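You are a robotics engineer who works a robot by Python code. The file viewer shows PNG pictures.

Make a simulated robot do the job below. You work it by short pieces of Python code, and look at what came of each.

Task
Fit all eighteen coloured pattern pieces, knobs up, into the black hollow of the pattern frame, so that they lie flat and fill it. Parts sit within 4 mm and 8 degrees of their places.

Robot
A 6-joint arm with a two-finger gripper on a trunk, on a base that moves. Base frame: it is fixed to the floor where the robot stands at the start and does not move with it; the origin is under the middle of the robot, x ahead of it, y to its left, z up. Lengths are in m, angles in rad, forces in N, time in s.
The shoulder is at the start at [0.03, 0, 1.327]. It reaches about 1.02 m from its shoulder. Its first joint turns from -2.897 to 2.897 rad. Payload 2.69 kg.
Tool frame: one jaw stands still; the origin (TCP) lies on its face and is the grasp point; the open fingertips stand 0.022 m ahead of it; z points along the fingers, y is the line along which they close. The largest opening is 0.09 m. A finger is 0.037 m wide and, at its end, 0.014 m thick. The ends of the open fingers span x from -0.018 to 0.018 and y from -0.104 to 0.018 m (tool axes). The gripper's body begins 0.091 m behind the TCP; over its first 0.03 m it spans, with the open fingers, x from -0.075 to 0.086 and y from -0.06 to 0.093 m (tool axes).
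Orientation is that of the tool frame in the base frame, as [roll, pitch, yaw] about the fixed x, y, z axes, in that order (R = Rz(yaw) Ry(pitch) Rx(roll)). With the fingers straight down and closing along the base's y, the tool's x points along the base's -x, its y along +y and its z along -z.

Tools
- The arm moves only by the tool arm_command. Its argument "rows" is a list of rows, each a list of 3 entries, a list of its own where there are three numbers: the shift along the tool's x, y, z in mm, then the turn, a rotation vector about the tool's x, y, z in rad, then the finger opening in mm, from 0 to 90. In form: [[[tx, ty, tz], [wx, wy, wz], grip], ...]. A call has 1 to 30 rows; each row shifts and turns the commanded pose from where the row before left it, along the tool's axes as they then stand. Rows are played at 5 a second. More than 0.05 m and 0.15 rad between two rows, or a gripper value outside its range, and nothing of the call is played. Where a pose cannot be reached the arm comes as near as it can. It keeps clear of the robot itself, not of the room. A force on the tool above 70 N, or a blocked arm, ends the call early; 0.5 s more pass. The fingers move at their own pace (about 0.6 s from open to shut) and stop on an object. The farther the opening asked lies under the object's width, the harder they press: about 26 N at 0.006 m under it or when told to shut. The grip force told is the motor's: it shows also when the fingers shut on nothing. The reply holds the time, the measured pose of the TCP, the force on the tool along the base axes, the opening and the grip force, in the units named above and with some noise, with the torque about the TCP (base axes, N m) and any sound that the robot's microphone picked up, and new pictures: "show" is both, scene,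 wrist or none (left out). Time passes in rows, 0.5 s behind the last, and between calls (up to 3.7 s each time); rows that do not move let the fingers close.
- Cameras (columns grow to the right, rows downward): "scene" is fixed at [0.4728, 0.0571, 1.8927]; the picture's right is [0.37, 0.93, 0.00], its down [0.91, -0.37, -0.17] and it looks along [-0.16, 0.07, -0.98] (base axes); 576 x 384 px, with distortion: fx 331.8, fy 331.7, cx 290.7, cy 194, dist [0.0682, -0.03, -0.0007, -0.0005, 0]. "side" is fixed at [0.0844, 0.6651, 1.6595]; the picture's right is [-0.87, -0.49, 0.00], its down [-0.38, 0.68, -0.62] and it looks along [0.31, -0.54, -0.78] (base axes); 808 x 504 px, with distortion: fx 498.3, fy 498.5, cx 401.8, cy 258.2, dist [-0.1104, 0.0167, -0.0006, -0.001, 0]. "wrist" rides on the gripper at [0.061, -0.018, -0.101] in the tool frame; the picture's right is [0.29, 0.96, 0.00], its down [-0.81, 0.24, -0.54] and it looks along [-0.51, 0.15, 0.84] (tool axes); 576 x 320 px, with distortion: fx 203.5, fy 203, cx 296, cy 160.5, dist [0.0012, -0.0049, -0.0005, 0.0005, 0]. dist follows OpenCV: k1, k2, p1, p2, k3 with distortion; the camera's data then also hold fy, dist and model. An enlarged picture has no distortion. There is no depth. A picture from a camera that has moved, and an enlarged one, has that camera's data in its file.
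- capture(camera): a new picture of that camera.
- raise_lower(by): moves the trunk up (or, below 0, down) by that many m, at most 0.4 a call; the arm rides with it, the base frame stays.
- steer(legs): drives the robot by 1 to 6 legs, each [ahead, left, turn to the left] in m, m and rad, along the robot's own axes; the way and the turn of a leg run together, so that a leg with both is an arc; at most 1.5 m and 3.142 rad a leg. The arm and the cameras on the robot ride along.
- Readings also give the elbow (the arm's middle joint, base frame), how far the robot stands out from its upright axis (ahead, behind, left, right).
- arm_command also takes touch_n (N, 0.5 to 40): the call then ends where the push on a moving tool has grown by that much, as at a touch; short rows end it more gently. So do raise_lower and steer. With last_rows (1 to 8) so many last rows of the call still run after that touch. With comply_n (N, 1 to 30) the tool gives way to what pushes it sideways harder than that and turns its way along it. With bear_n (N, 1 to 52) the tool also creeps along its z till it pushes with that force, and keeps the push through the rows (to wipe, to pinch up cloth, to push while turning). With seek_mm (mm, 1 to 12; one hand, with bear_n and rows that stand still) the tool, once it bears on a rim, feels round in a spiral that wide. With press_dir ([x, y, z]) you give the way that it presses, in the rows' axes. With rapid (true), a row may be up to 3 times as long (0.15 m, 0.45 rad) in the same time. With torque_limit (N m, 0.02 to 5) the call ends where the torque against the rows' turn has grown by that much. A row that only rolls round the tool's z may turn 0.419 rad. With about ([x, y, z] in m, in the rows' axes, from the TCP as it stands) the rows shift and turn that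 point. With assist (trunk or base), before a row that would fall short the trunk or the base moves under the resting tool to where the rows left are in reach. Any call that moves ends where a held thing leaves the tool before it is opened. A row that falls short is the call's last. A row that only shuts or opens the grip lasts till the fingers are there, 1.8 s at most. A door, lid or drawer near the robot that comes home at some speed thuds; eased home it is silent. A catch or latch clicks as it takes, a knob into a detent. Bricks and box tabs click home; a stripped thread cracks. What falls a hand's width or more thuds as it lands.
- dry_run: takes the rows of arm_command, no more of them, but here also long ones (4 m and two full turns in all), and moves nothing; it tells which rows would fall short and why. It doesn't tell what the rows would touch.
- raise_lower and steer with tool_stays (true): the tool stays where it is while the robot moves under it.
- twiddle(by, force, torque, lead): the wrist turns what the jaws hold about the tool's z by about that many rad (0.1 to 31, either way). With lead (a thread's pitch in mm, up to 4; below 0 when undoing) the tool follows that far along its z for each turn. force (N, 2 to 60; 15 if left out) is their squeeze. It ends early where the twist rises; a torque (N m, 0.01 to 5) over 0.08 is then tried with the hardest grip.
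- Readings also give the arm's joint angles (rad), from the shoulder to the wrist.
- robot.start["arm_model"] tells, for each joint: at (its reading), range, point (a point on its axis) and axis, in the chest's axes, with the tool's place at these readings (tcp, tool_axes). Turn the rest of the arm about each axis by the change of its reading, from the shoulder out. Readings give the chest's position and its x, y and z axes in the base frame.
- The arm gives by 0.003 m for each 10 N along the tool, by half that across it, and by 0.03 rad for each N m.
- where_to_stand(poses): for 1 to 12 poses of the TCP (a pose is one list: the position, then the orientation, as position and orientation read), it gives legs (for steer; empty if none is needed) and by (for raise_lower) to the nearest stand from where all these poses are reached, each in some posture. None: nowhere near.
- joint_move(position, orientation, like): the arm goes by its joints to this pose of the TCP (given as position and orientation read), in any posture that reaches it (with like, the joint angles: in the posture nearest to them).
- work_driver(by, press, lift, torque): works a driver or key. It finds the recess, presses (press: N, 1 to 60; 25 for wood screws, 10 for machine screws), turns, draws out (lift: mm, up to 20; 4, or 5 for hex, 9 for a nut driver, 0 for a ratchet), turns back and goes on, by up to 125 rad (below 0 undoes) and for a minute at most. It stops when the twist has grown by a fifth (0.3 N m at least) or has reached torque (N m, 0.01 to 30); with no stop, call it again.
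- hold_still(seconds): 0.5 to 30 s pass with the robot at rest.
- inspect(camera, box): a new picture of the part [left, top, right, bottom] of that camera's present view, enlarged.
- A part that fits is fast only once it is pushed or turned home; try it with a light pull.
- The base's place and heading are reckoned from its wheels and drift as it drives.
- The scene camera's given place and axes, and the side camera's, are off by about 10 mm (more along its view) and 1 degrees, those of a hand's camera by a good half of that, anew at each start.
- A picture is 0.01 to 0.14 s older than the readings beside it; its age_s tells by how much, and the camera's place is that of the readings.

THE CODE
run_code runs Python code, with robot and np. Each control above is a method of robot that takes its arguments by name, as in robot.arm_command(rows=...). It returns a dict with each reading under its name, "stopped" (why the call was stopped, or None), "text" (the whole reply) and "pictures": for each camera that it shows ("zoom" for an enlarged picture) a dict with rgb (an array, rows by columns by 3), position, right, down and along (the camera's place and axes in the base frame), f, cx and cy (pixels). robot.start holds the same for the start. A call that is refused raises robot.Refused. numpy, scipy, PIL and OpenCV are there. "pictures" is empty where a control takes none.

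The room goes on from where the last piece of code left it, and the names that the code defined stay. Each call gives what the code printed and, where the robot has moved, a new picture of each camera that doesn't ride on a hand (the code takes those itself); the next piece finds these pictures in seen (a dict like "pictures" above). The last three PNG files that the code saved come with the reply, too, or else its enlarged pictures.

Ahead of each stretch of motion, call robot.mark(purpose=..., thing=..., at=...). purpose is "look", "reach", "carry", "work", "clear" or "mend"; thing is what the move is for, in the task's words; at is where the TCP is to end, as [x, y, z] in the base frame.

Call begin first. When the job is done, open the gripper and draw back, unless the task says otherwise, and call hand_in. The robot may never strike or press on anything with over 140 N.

Request:
begin()

```text
The code runs in /workdir/runs/start0.
time_s: 0.0
position: [0.0845, 0.4572, 1.1414]
orientation: [-3.141, 0.0, 3.141]
contact_force: [0.5, -0.3, 0.1]
wrist_torque: [0.02, -0.02, -0.05]
finger_gap: 0.09
grip_force: 0.0
joint angles: [-1.454, 0.466, 0.0, 2.093, 0.0, 0.581, 1.454]
elbow: [0.055, 0.2157, 1.6693]
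trunk travel left (down, up): [-0.395, 0.145]
robot x, y, heading: [-0.0012, 0.0043, 0.004]
stands out: [0.27, 0.27, 0.566, 0.27]
chest position: [0.0014, 0.0025, 1.3258]
chest axes: [[1.0, 0.0, -0.0007], [0.0, 1.0, -0.0024], [0.0007, 0.0024, 1.0]]
at 0 s; pictures: scene, side
```

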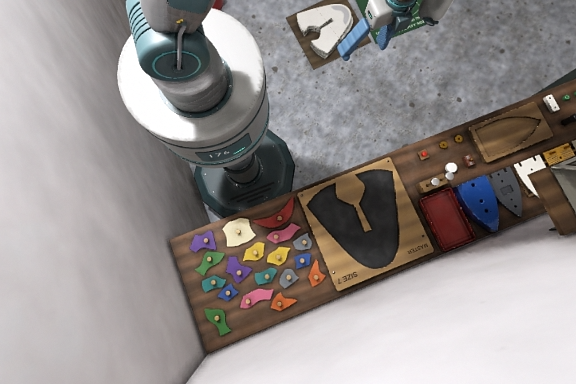

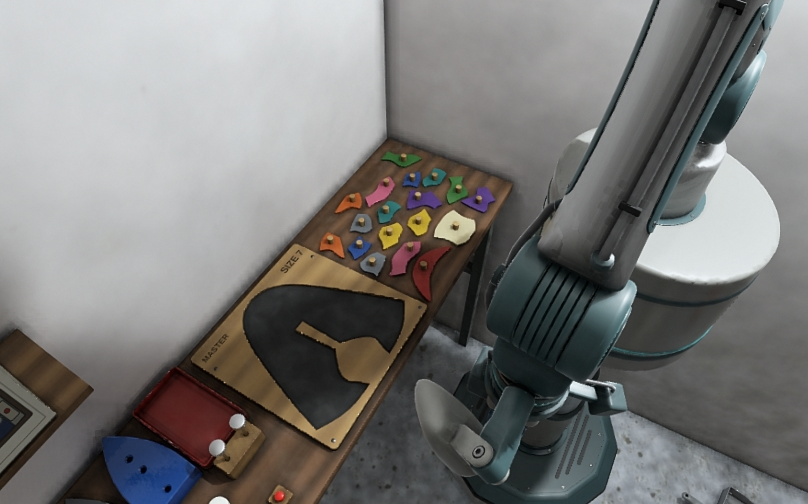

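```python
import numpy as np, cv2, json
from PIL import Image
print(robot.start.keys())
for k,v in robot.start.items():
    if k not in ('pictures','text'): print(k, v)
for k,p in robot.start['pictures'].items():
    print(k, {a:b for a,b in p.items() if a!='rgb'})
z1=robot.inspect(camera='scene',box=[180,185,340,345])
print({a:b for a,b in z1['pictures']['zoom'].items() if a!='rgb'}, z1['pictures']['zoom']['rgb'].shape)
z2=robot.inspect(camera='scene',box=[290,145,440,295])
z3=robot.inspect(camera='side',box=[305,140,505,310])
```

```text
dict_keys(['stopped', 'text', 'time_s', 'position', 'orientation', 'contact_force', 'wrist_torque', 'finger_gap', 'grip_force', 'joint angles', 'elbow', 'trunk travel left (down, up)', 'robot x, y, heading', 'stands out', 'chest position', 'chest axes', 'pictures', 'arm_model'])
stopped None
time_s 0.0
position [0.0845, 0.4572, 1.1414]
orientation [-3.141, 0.0, 3.141]
contact_force [0.5, -0.3, 0.1]
wrist_torque [0.02, -0.02, -0.05]
finger_gap 0.09
grip_force 0.0
joint angles [-1.454, 0.466, 0.0, 2.093, 0.0, 0.581, 1.454]
elbow [0.055, 0.2157, 1.6693]
trunk travel left (down, up) [-0.395, 0.145]
robot x, y, heading [-0.0012, 0.0043, 0.004]
stands out [0.27, 0.27, 0.566, 0.27]
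chest position [0.0014, 0.0025, 1.3258]
chest axes [[1.0, 0.0, -0.0007], [0.0, 1.0, -0.0024], [0.0007, 0.0024, 1.0]]
arm_model {'at': [-1.45334, 0.46618, 0.0, 2.09282, 0.00017, 0.58154, 1.45316], 'range': [[-2.86234, 2.86234], [-1.46608, 2.05949], [0.0, 0.0], [0.03491, 2.56563], [-2.86234, 2.86234], [-2.00713, 2.00713], [-3.00197, 3.00197]], 'point': [[0.0292, -0.0027, -0.1724], [0.0291, -0.0031, 0.0007], [0.0354, 0.0509, 0.1095], [0.0544, 0.2122, 0.3458], [0.066, 0.3106, 0.2677], [0.0826, 0.4502, 0.0555], [0.0826, 0.4505, -0.0145]], 'axis': [[0.0007, 0.0024, -1.0], [-0.9931, 0.1172, -0.0004], [0.0, 0.0, 0.0], [-0.9931, 0.1172, -0.0004], [0.0651, 0.5485, -0.8336], [-0.9931, 0.1174, -0.0003], [0.0007, 0.0035, -1.0]], 'slides': [False, False, False, False, False, False, False], 'tcp': [0.0828, 0.4511, -0.1825], 'tool_axes': [[-1.0, 0.0, -0.0007], [0.0, 1.0, 0.0035], [0.0007, 0.0035, -1.0]]}
scene {'position': array([0.4728, 0.0571, 1.8927]), 'right': array([0.3748, 0.9271, 0.    ]), 'down': array([ 0.913 , -0.3691, -0.1735]), 'along': array([-0.1609,  0.065 , -0.9848]), 'f': 331.8, 'cx': 290.7, 'cy': 194.0, 'fy': 331.7, 'dist': array([ 0.0682, -0.03  , -0.0007, -0.0005,  0.    ]), 'model': 'radial', 'age_s': 0.044}
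wrist {'position': array([0.0219, 0.4385, 1.2427]), 'right': array([-2.869e-01,  9.580e-01, -9.000e-04]), 'down': array([0.8087, 0.2427, 0.5358]), 'along': array([ 0.5135,  0.1529, -0.8444]), 'f': 203.5, 'cx': 296.0, 'cy': 160.5, 'fy': 203.0, 'dist': array([ 0.0012, -0.0049, -0.0005,  0.0005,  0.    ]), 'model': 'radial', 'age_s': 0.037}
side {'position': array([0.0844, 0.6651, 1.6595]), 'right': array([-0.8702, -0.4927,  0.    ]), 'down': array([-0.3847,  0.6796, -0.6246]), 'along': array([ 0.3077, -0.5435, -0.7809]), 'f': 498.3, 'cx': 401.8, 'cy': 258.2, 'fy': 498.5, 'dist': array([-0.1104,  0.0167, -0.0006, -0.001 ,  0.    ]), 'model': 'radial', 'age_s': 0.037}
{'position': array([0.4728, 0.0571, 1.8927]), 'right': array([0.3748, 0.9271, 0.    ]), 'down': array([ 0.913 , -0.3691, -0.1735]), 'along': array([-0.1609,  0.065 , -0.9848]), 'f': 805.5, 'cx': 361.5, 'cy': 21.7, 'age_s': 0.044} (384, 576, 3)
at 0 s; pictures: 002_zoom.png, 003_zoom.png, 004_zoom.png
```

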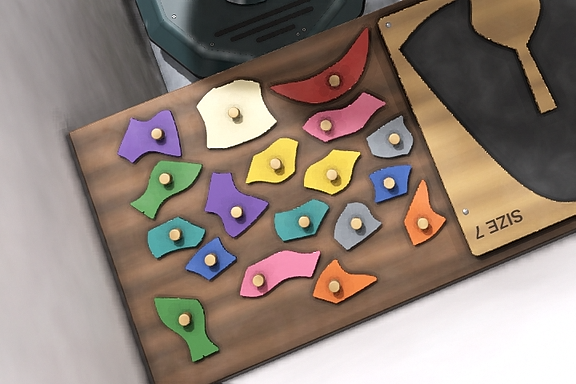

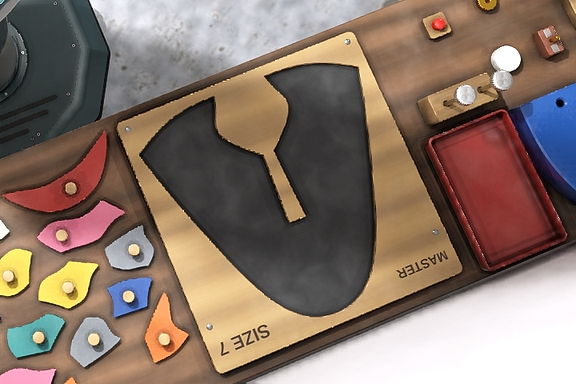

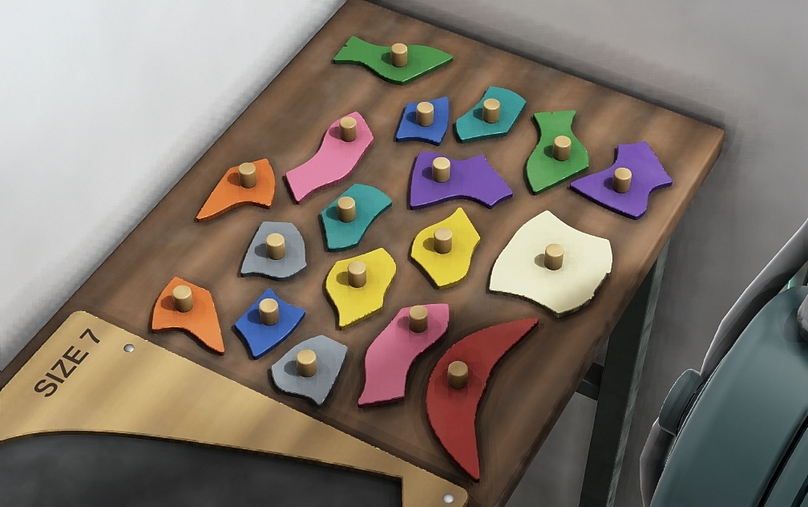

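```python
import pickle, os
def zoom(cam, box):
    r=robot.inspect(camera=cam, box=[int(b) for b in box])
    return r['pictures']['zoom']
ZS=[];ZD=[]
for y in range(145,345,44):
    for x in range(170,440,66):
        ZS.append(((x,y),zoom('scene',[x,y,x+96,y+64])))
for y in range(135,450,60):
    for x in range(185,520,100):
        ZD.append(((x,y),zoom('side',[x,y,x+135,y+84])))
print(len(ZS),len(ZD))
for b,z in ZS[:3]+ZD[:3]:
    print(b,{a:c for a,c in z.items() if a!='rgb'},z['rgb'].shape)
pickle.dump((ZS,ZD),open('z0.pkl','wb'))
print(os.getcwd())
```

```text
Traceback (most recent call last):
  File "code2", line 9, in <module>
    ZS.append(((x,y),zoom('scene',[x,y,x+96,y+64])))
                     ~~~~^^^^^^^^^^^^^^^^^^^^^^^^^
  File "code2", line 4, in zoom
    r=robot.inspect(camera=cam, box=[int(b) for b in box])
Refused: 385 is not a number from 0 to 384
at 0 s; pictures: 022_zoom.png, 023_zoom.png, 024_zoom.png
```

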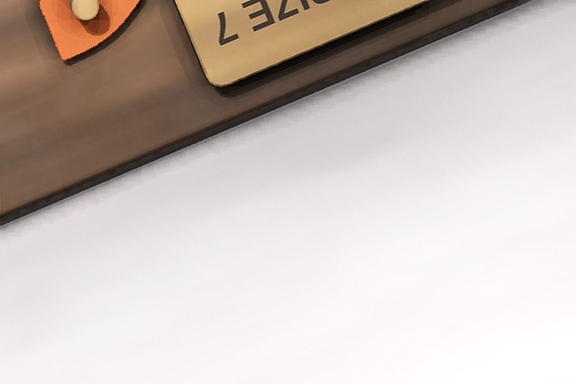

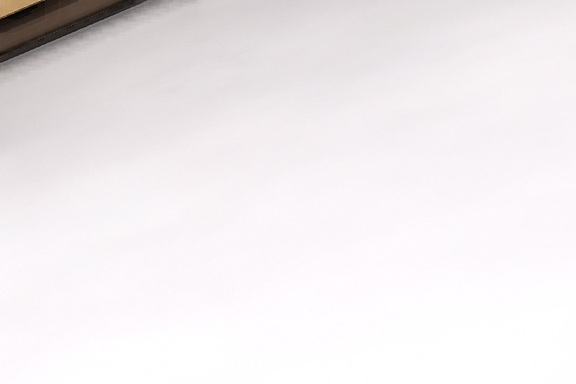

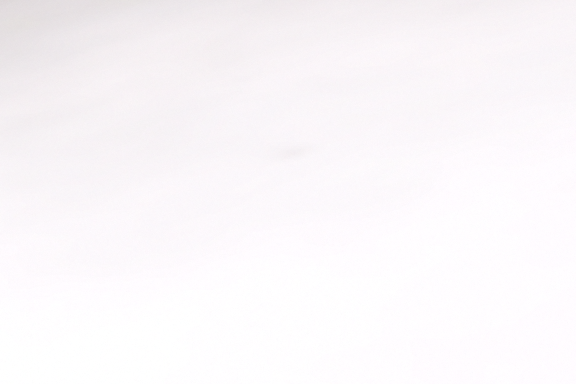

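```python
def tile_scene(x0=160,x1=440,y0=145,y1=350):
    out=[]
    for y in np.arange(y0,y1-20,46):
        for x in np.arange(x0,x1-20,74):
            y=min(y,320)
            out.append(((x,y),zoom('scene',[x,y,x+96,y+64])))
    return out
def tile_side(x0=185,x1=520,y0=135,y1=450):
    out=[]
    for y in np.arange(y0,y1-20,62):
        for x in np.arange(x0,x1-20,105):
            y=min(y,420)
            out.append(((x,y),zoom('side',[x,y,x+135,y+84])))
    return out
ZS=tile_scene(); ZD=tile_side()
print(len(ZS),len(ZD))
for b,z in ZS[:3]+ZD[:3]:
    print(b,{a:c for a,c in z.items() if a!='rgb'},z['rgb'].shape)
pickle.dump((ZS,ZD),open('z0.pkl','wb'))
def mosaic(Z,f):
    # undistorted virtual pinhole with focal f
    ext=[]
    for b,z in Z:
        h,w=z['rgb'].shape[:2]
        ext.append([(-z['cx'])/z['f']*f,(-z['cy'])/z['f']*f,(w-z['cx'])/z['f']*f,(h-z['cy'])/z['f']*f])
    ext=np.array(ext); x0,y0=np.floor(ext[:,:2].min(0)); x1,y1=np.ceil(ext[:,2:].max(0))
    W,H=int(x1-x0),int(y1-y0)
    acc=np.zeros((H,W,3),np.float32); wt=np.zeros((H,W),np.float32)
    for b,z in Z:
        h,w=z['rgb'].shape[:2]
        s=f/z['f']
        M=np.array([[s,0,-z['cx']*s-x0],[0,s,-z['cy']*s-y0]])
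        yy,xx=np.mgrid[:h,:w]
        ww=np.minimum(np.minimum(xx,w-1-xx),np.minimum(yy,h-1-yy)).astype(np.float32)
        ww=np.clip(ww-2,0,30)
        a=cv2.warpAffine(z['rgb'].astype(np.float32),M,(W,H),flags=cv2.INTER_CUBIC)
        w2=cv2.warpAffine(ww,M,(W,H))
        acc+=a*w2[...,None]; wt+=w2
    im=np.clip(acc/np.maximum(wt,1e-6)[...,None],0,255).astype(np.uint8)
    z=Z[0][1]
    return dict(rgb=im,f=f,cx=-x0,cy=-y0,position=z['position'],right=z['right'],down=z['down'],along=z['along'])
MS=mosaic(ZS,2000.); MD=mosaic(ZD,3000.)
Image.fromarray(MS['rgb']).save('ms.png'); Image.fromarray(MD['rgb']).save('md.png')
print(MS['rgb'].shape,MD['rgb'].shape,MS['cx'],MS['cy'],MD['cx'],MD['cy'])
```

```text
20 15
(np.int64(160), np.int64(145)) {'position': array([0.4728, 0.0571, 1.8927]), 'right': array([0.3748, 0.9271, 0.    ]), 'down': array([ 0.913 , -0.3691, -0.1735]), 'along': array([-0.1609,  0.065 , -0.9848]), 'f': 1995.3, 'cx': 780.9, 'cy': 293.7, 'age_s': 0.044} (384, 576, 3)
(np.int64(234), np.int64(145)) {'position': array([0.4728, 0.0571, 1.8927]), 'right': array([0.3748, 0.9271, 0.    ]), 'down': array([ 0.913 , -0.3691, -0.1735]), 'along': array([-0.1609,  0.065 , -0.9848]), 'f': 1992.8, 'cx': 339.8, 'cy': 293.8, 'age_s': 0.044} (384, 576, 3)
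(np.int64(308), np.int64(145)) {'position': array([0.4728, 0.0571, 1.8927]), 'right': array([0.3748, 0.9271, 0.    ]), 'down': array([ 0.913 , -0.3691, -0.1735]), 'along': array([-0.1609,  0.065 , -0.9848]), 'f': 1992.8, 'cx': -101.8, 'cy': 293.8, 'age_s': 0.044} (384, 576, 3)
(np.int64(185), np.int64(135)) {'position': array([0.0844, 0.6651, 1.6595]), 'right': array([-0.8702, -0.4927,  0.    ]), 'down': array([-0.3847,  0.6796, -0.6246]), 'along': array([ 0.3077, -0.5435, -0.7809]), 'f': 2862.9, 'cx': 1279.2, 'cy': 729.3, 'age_s': 0.037} (507, 808, 3)
(np.int64(290), np.int64(135)) {'position': array([0.0844, 0.6651, 1.6595]), 'right': array([-0.8702, -0.4927,  0.    ]), 'down': array([-0.3847,  0.6796, -0.6246]), 'along': array([ 0.3077, -0.5435, -0.7809]), 'f': 2952.0, 'cx': 669.6, 'cy': 738.4, 'age_s': 0.037} (507, 808, 3)
(np.int64(395), np.int64(135)) {'position': array([0.0844, 0.6651, 1.6595]), 'right': array([-0.8702, -0.4927,  0.    ]), 'down': array([-0.3847,  0.6796, -0.6246]), 'along': array([ 0.3077, -0.5435, -0.7809]), 'f': 2940.1, 'cx': 40.2, 'cy': 737.5, 'age_s': 0.037} (507, 808, 3)
(1426, 1900, 3) (2077, 2175, 3) 783.0 295.0 1369.0 765.0
at 0 s; pictures: ms.png
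```

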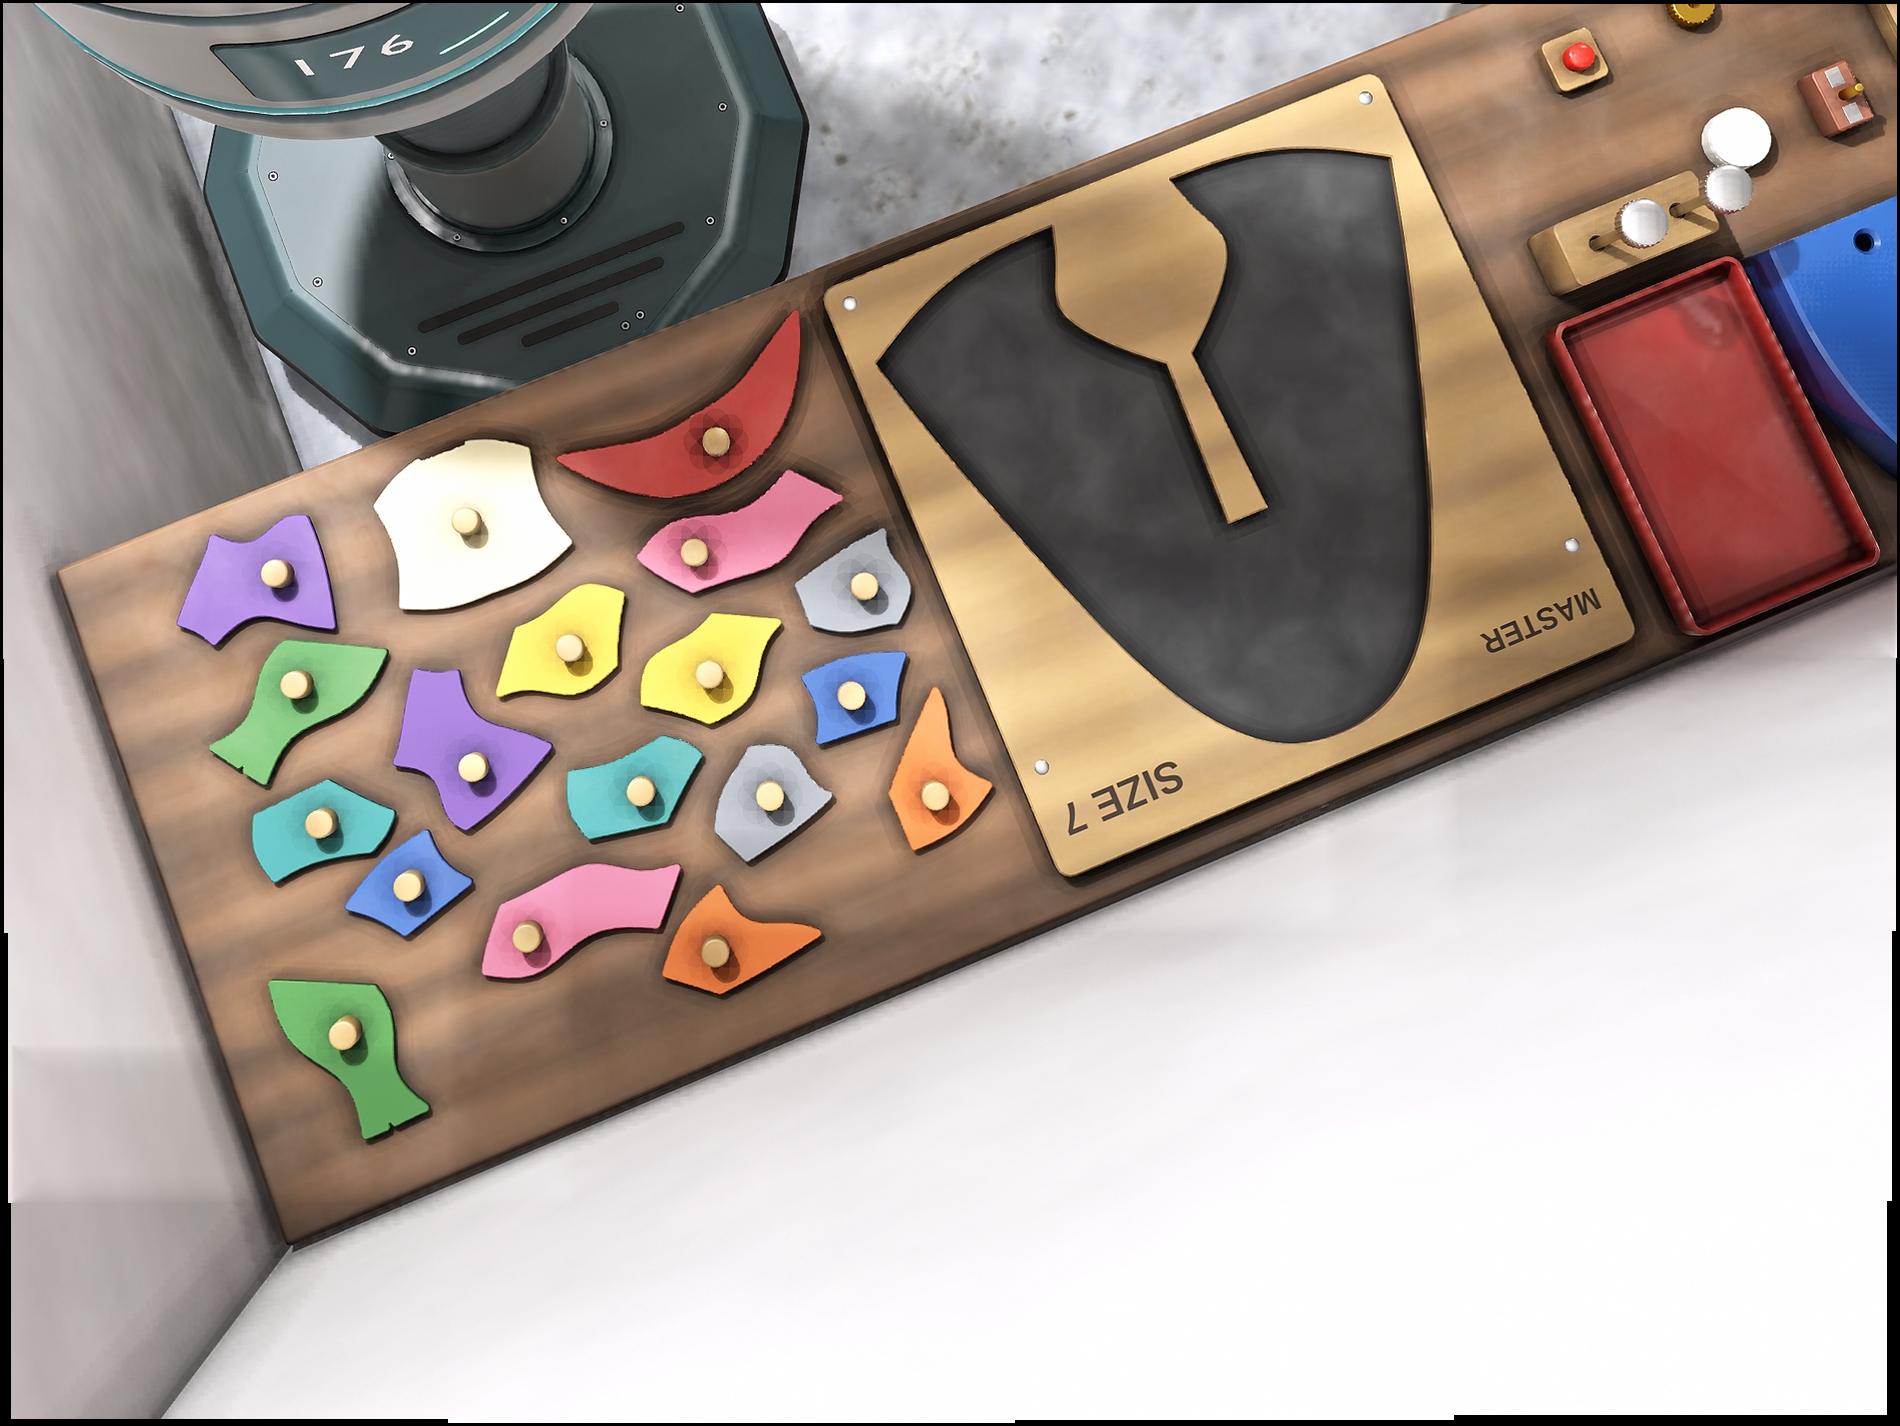

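View /workdir/runs/start0/md.png

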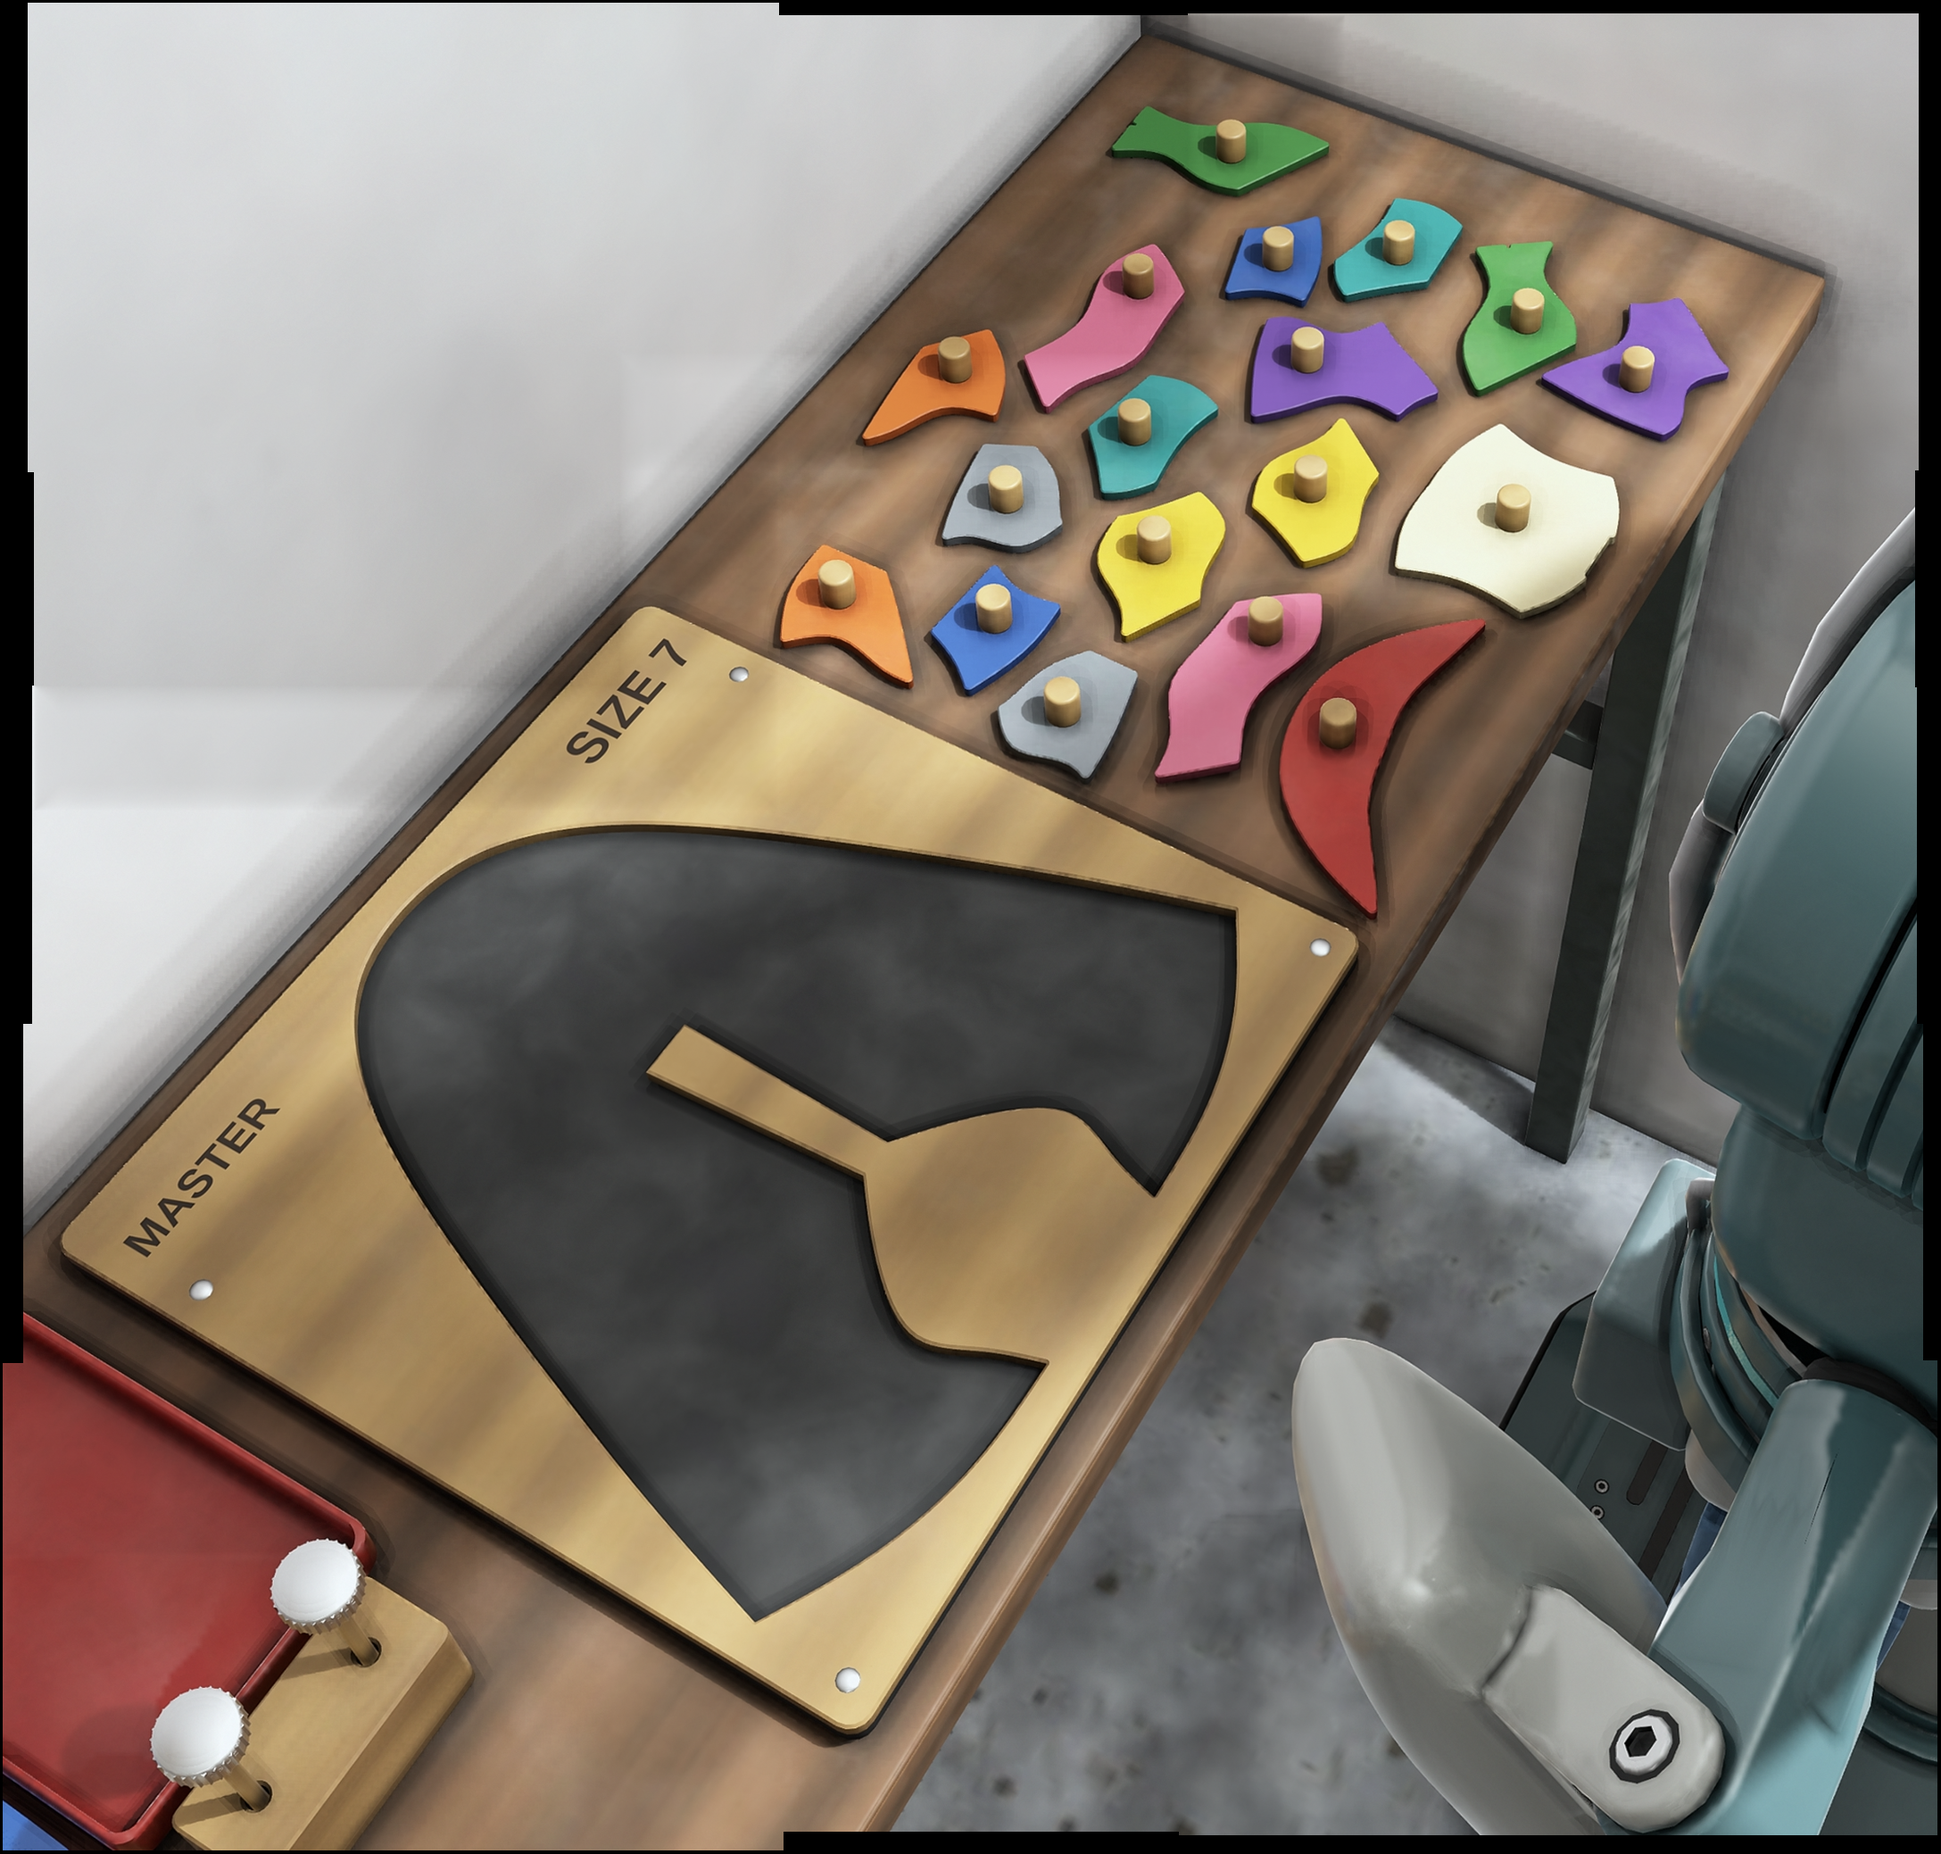

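```python
from scipy.optimize import least_squares
from scipy.spatial.transform import Rotation as Rot
k=2175/1965
names=['purpleA','cream','red','pinkA','greyA','yellowA','yellowB','blueA','greenA','purpleB','tealA','greyB','orangeA','tealB','blueB','pinkB','orangeB','greenB']
KS=np.array([(275,573),(466,520),(716,440),(694,551),(864,586),(569,648),(709,675),(851,695),(294,685),(473,767),(640,791),(769,796),(935,796),(319,824),(407,886),(526,937),(715,952),(343,1035)],float)
KD=np.array([(1658,364),(1533,503),(1354,720),(1282,618),(1075,698),(1327,474),(1168,535),(1006,604),(1547,304),(1323,343),(1148,415),(1018,483),(847,579),(1416,235),(1294,240),(1152,268),(966,352),(1246,131)],float)*k
FS=np.array([(849,303),(1365,98),(1572,545),(1041,767),(876,361),(1054,225),(1170,180),(1392,156),(1167,364),(1192,354),(1228,524),(1267,507)],float)
FD=np.array([(1336,959),(858,1699),(203,1305),(748,682),(1253,919),(1169,1211),(1062,1378),(765,1641),(899,1156),(875,1188),(693,1037),(654,1084)],float)*k
def camR(c): 
    R=np.array([c['right'],c['down'],c['along']]).T
    u,s,v=np.linalg.svd(R); return u@v
def ray(c,uv):
    uv=np.atleast_2d(uv)
    d=np.c_[(uv[:,0]-c['cx'])/c['f'],(uv[:,1]-c['cy'])/c.get('fy',c['f']),np.ones(len(uv))]
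    return d@camR(c).T
def proj(c,P):
    q=(np.atleast_2d(P)-c['position'])@camR(c)
    return np.c_[q[:,0]/q[:,2]*c['f']+c['cx'],q[:,1]/q[:,2]*c.get('fy',c['f'])+c['cy']]
def toplane(c,uv,z):
    d=ray(c,uv); t=(z-c['position'][2])/d[:,2]
    return c['position']+d*t[:,None]
def tri(cs,uvs):
    A=np.zeros((3,3));b=np.zeros(3);ds=[]
    for c,uv in zip(cs,uvs):
        d=ray(c,uv)[0];d/=np.linalg.norm(d);M=np.eye(3)-np.outer(d,d);A+=M;b+=M@c['position'];ds.append(M)
    p=np.linalg.solve(A,b)
    return p,np.linalg.norm(ds[0]@(p-cs[0]['position']))
np.set_printoptions(precision=4,suppress=True,linewidth=160)
for n,a,b in zip(names+['f']*12,np.r_[KS,FS],np.r_[KD,FD]):
    print(n,*tri([MS,MD],[a,b]))
```

```text
purpleA [ 0.3406 -0.1758  0.8187] 0.006024955841768534
cream [ 0.3522 -0.0718  0.8204] 0.005642271299871557
red [0.3627 0.068  0.8211] 0.005988827273508023
pinkA [0.4132 0.0352 0.8199] 0.005920804801672652
greyA [0.4641 0.1123 0.8203] 0.005971197335440044
yellowA [ 0.4356 -0.0448  0.8191] 0.0058420043910209045
yellowB [0.4764 0.0188 0.8194] 0.00593554137273298
blueA [0.5141 0.0844 0.8202] 0.006097710506932957
greenA [ 0.3995 -0.186   0.8188] 0.005987455573439385
purpleB [ 0.4742 -0.113   0.8201] 0.006028385108270157
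tealA [ 0.5184 -0.0363  0.8204] 0.0062240371783549115
greyB [0.5459 0.0251 0.8201] 0.006142196441722658
orangeA [0.5781 0.1054 0.8201] 0.00592848229386357
tealB [ 0.4714 -0.1977  0.8189] 0.0060744484200694025
blueB [ 0.5177 -0.1656  0.8201] 0.0060611354398426255
pinkB [ 0.5646 -0.1175  0.82  ] 0.006153686492172767
orangeB [ 0.6079 -0.0298  0.8204] 0.006115444057548324
greenB [ 0.5744 -0.2213  0.8202] 0.005966395759960159
f [0.319  0.1636 0.8107] 0.0060884906595960585
f [0.3191 0.4758 0.8107] 0.006060632674429177
f [0.5868 0.4757 0.8103] 0.006875538537183315
f [0.5866 0.1638 0.8106] 0.006424448134771639
f [0.3541 0.1648 0.8129] 0.005743686543822947
f [0.3205 0.2849 0.8119] 0.005448955162825567
f [0.3208 0.3551 0.8101] 0.005354135480158899
f [0.3548 0.4755 0.811 ] 0.005795369894665164
f [0.4147 0.3122 0.8097] 0.005718747307214248
f [0.4147 0.327  0.8101] 0.005700698303269125
f [0.507  0.3081 0.809 ] 0.006311106868108209
f [0.5067 0.3312 0.8102] 0.006488495483658261
at 0 s; pictures: none, as the robot has not moved
```

```python
def adj(c,p):
    R=Rot.from_rotvec(p[3:6]).as_matrix()@camR(c)
    d=dict(c); d['position']=c['position']+p[:3]; d['right'],d['down'],d['along']=R[:,0],R[:,1],R[:,2]
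    return d
def res(p):
    a=adj(MS,p[:6]); b=adj(MD,p[6:12])
    r=[(toplane(a,KS,p[12])-toplane(b,KD,p[12]))[:,:2].ravel()/0.0005,(toplane(a,FS,p[13])-toplane(b,FD,p[13]))[:,:2].ravel()/0.0007]
    r+= [p[0:3]/0.008,p[3:6]/0.012,p[6:9]/0.008,p[9:12]/0.012]
    return np.concatenate(r)
s=least_squares(res,np.r_[np.zeros(12),0.82,0.81],x_scale=0.01)
print(s.x, np.std(s.fun))
PS,PD=s.x[:6].copy(),s.x[6:12].copy()
CS=adj(MS,PS);CD=adj(MD,PD)
X0,X1,Y0,Y1=0.27,0.70,-0.33,0.52
RES=0.0004
def rect(c,z,x0=X0,x1=X1,y0=Y0,y1=Y1,res=RES):
    # image: col -> +y , row -> +x
    xs=np.arange(x0,x1,res); ys=np.arange(y0,y1,res)
    XX,YY=np.meshgrid(xs,ys,indexing='ij')
    P=np.c_[XX.ravel(),YY.ravel(),np.full(XX.size,z)]
    uv=proj(c,P).reshape(*XX.shape,2).astype(np.float32)
    return cv2.remap(c['rgb'],uv[...,0],uv[...,1],cv2.INTER_CUBIC)
a=rect(CS,0.803);b=rect(CD,0.803)
Image.fromarray(a).save('ra.png');Image.fromarray(b).save('rb.png')
print(a.shape)
```

```text
[-0.0059  0.001   0.0021  0.0043 -0.0175  0.0046  0.0059 -0.001  -0.0021 -0.006   0.002   0.0025  0.8266  0.817 ] 0.7489211503196814
(1075, 2125, 3)
at 0 s; pictures: none, as the robot has not moved
```

```python
for z in np.arange(0.800,0.816,0.001):
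    a=rect(CS,z,0.29,0.64,-0.27,0.15,0.0006).astype(float);b=rect(CD,z,0.29,0.64,-0.27,0.15,0.0006).astype(float)
    def ch(x): 
        x=x+20; return x/x.sum(2,keepdims=True)
    print(round(z,3),np.abs(ch(a)-ch(b)).mean()*1000)
a=rect(CS,0.809);b=rect(CD,0.809)
Image.fromarray(a).save('ra.png');Image.fromarray(b).save('rb.png')
Image.fromarray(np.r_[a[:,:1300],b[:,:1300]]).resize((1040,1720)).save('rab.png')
```

```text
0.8 20.871945709278744
0.801 19.88244131685629
0.802 18.873435435760165
0.803 17.847786915214666
0.804 16.833527008297523
0.805 15.816108561098712
0.806 14.815522829659376
0.807 13.953854805820427
0.808 13.477701458074497
0.809 13.158082065437858
0.81 12.903683492813423
0.811 12.832666316790924
0.812 13.369828678924698
0.813 14.265034189223073
0.814 15.23207155169551
0.815 16.224672240914636
at 0 s; pictures: rab.png
```

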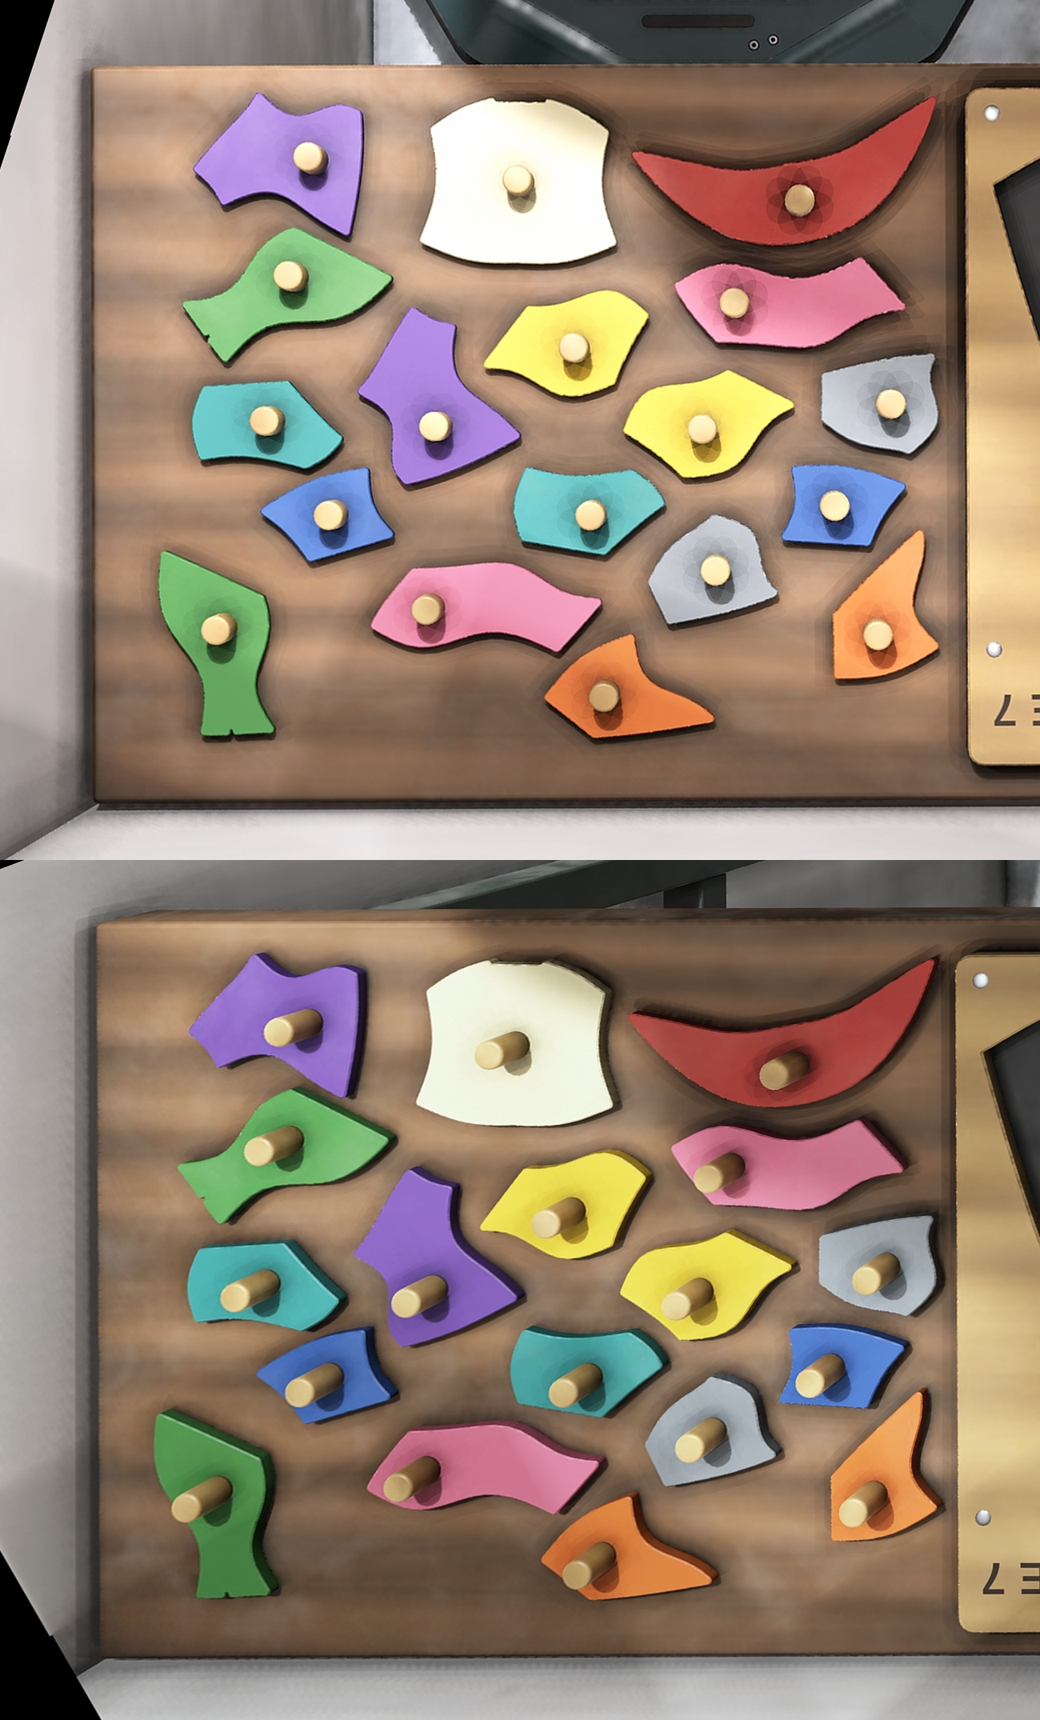

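View /workdir/runs/start0/ra.png

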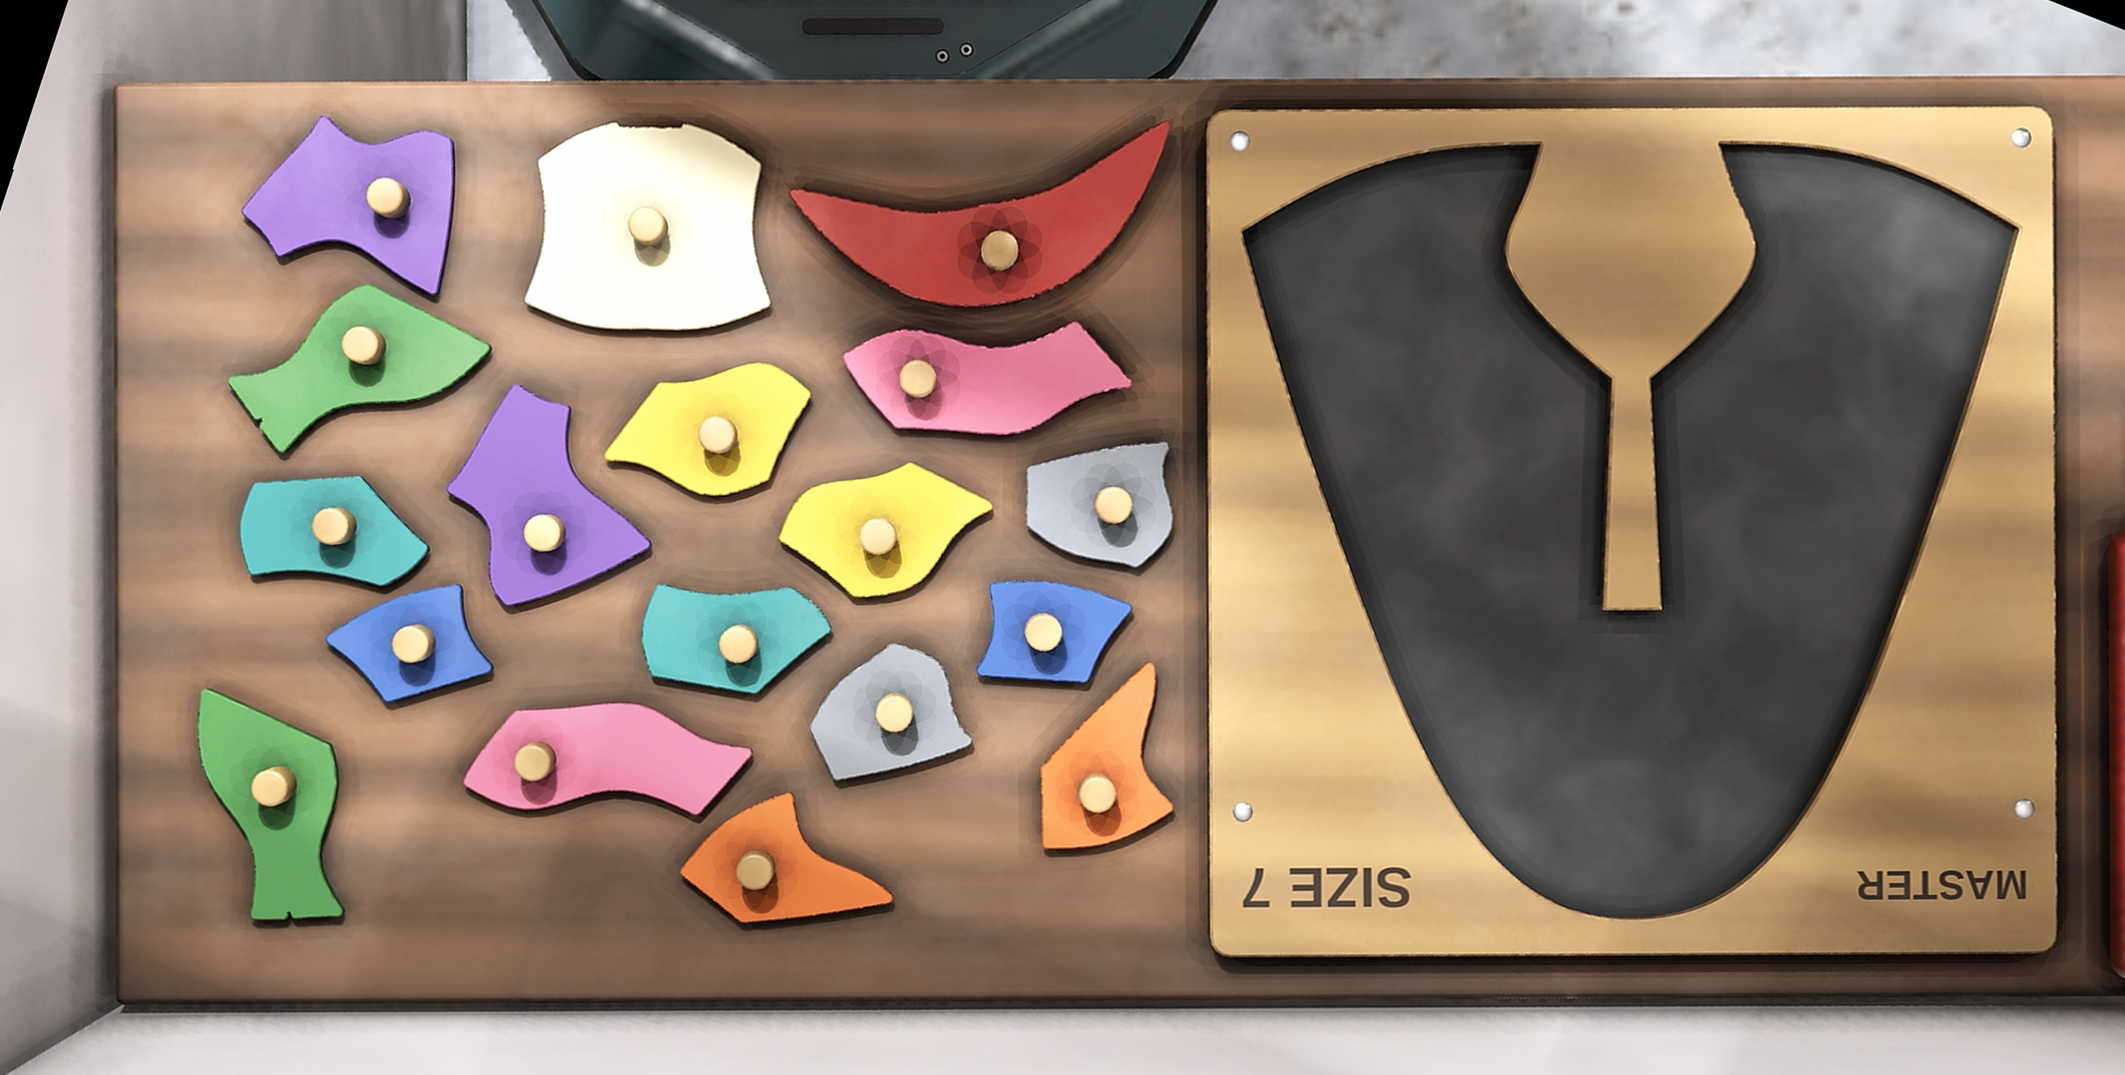

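```python
from scipy import ndimage as ndi
ZK,ZP,ZF=0.8266,0.8115,0.817
RES=0.00025
def px2w(rc,x0=X0,y0=Y0,res=RES): # (col,row)->(x,y)
    rc=np.atleast_2d(rc); return np.c_[x0+rc[:,1]*res,y0+rc[:,0]*res]
def w2px(xy,x0=X0,y0=Y0,res=RES):
    xy=np.atleast_2d(xy); return np.c_[(xy[:,1]-y0)/res,(xy[:,0]-x0)/res]
A=rect(CS,ZP,res=RES); AF=rect(CS,ZF,res=RES); AK=rect(CS,ZK,res=RES)
B=rect(CD,ZP,res=RES); BF=rect(CD,ZF,res=RES); BK=rect(CD,ZK,res=RES)
knob0=(toplane(CS,KS,ZK)[:,:2]+toplane(CD,KD,ZK)[:,:2])/2
masks={}
lab=cv2.cvtColor(cv2.GaussianBlur(A,(0,0),1.0),cv2.COLOR_RGB2LAB).astype(float)
hsv=cv2.cvtColor(cv2.GaussianBlur(A,(0,0),1.0),cv2.COLOR_RGB2HSV).astype(float)
H,S,V=hsv[...,0]*2,hsv[...,1]/255,hsv[...,2]/255
def colmask(n,H,S,V):
    if n.startswith('purple'): return (H>250)&(H<290)&(S>0.3)&(V>0.5)
    if n.startswith('cream'): return (V>0.85)&(S<0.3)
    if n.startswith('red'): return ((H>350)|(H<8))&(S>0.5)&(V>0.42)
    if n.startswith('pink'): return (H>320)&(H<355)&(S>0.25)&(V>0.6)
    if n.startswith('grey'): return (S<0.2)&(V>0.5)
    if n.startswith('yellow'): return (H>42)&(H<70)&(S>0.45)&(V>0.7)
    if n.startswith('blue'): return (H>205)&(H<235)&(S>0.4)&(V>0.5)
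    if n.startswith('green'): return (H>95)&(H<140)&(S>0.3)&(V>0.45)
    if n.startswith('teal'): return (H>160)&(H<195)&(S>0.3)&(V>0.5)
    if n.startswith('orange'): return (H>12)&(H<35)&(S>0.6)&(V>0.68)
vis=A.copy()
cont0={}
for n,kk in zip(names,knob0):
    m=colmask(n,H,S,V).astype(np.uint8)
    c=w2px(kk)[0]
    cv2.circle(m,(int(c[0]),int(c[1])),48,1,-1)
    m=cv2.morphologyEx(m,cv2.MORPH_OPEN,np.ones((3,3),np.uint8))
    l,_=ndi.label(m); m=ndi.binary_fill_holes(l==l[int(c[1]),int(c[0])])
    masks[n]=m
    cs,_=cv2.findContours(m.astype(np.uint8),cv2.RETR_EXTERNAL,cv2.CHAIN_APPROX_NONE)
    cont0[n]=cs[0][:,0,:].astype(float)
    cv2.drawContours(vis,cs,-1,(0,255,255),1)
    print(n,m.sum()*RES**2*1e6)
Image.fromarray(vis[100:1520,250:1950]).save('seg.png')
```

```text
purpleA 3609.3124999999995
cream 6529.124999999999
red 4668.874999999999
pinkA 3378.1874999999995
greyA 2253.75
yellowA 2748.6249999999995
yellowB 2752.75
blueA 1796.8749999999998
greenA 2932.0625
purpleB 3619.9375
tealA 2369.75
greyB 2285.375
orangeA 1321.8124999999998
tealB 2376.1249999999995
blueB 1802.5625
pinkB 3416.8124999999995
orangeB 2264.125
greenB 3229.8125
at 0 s; pictures: seg.png
```

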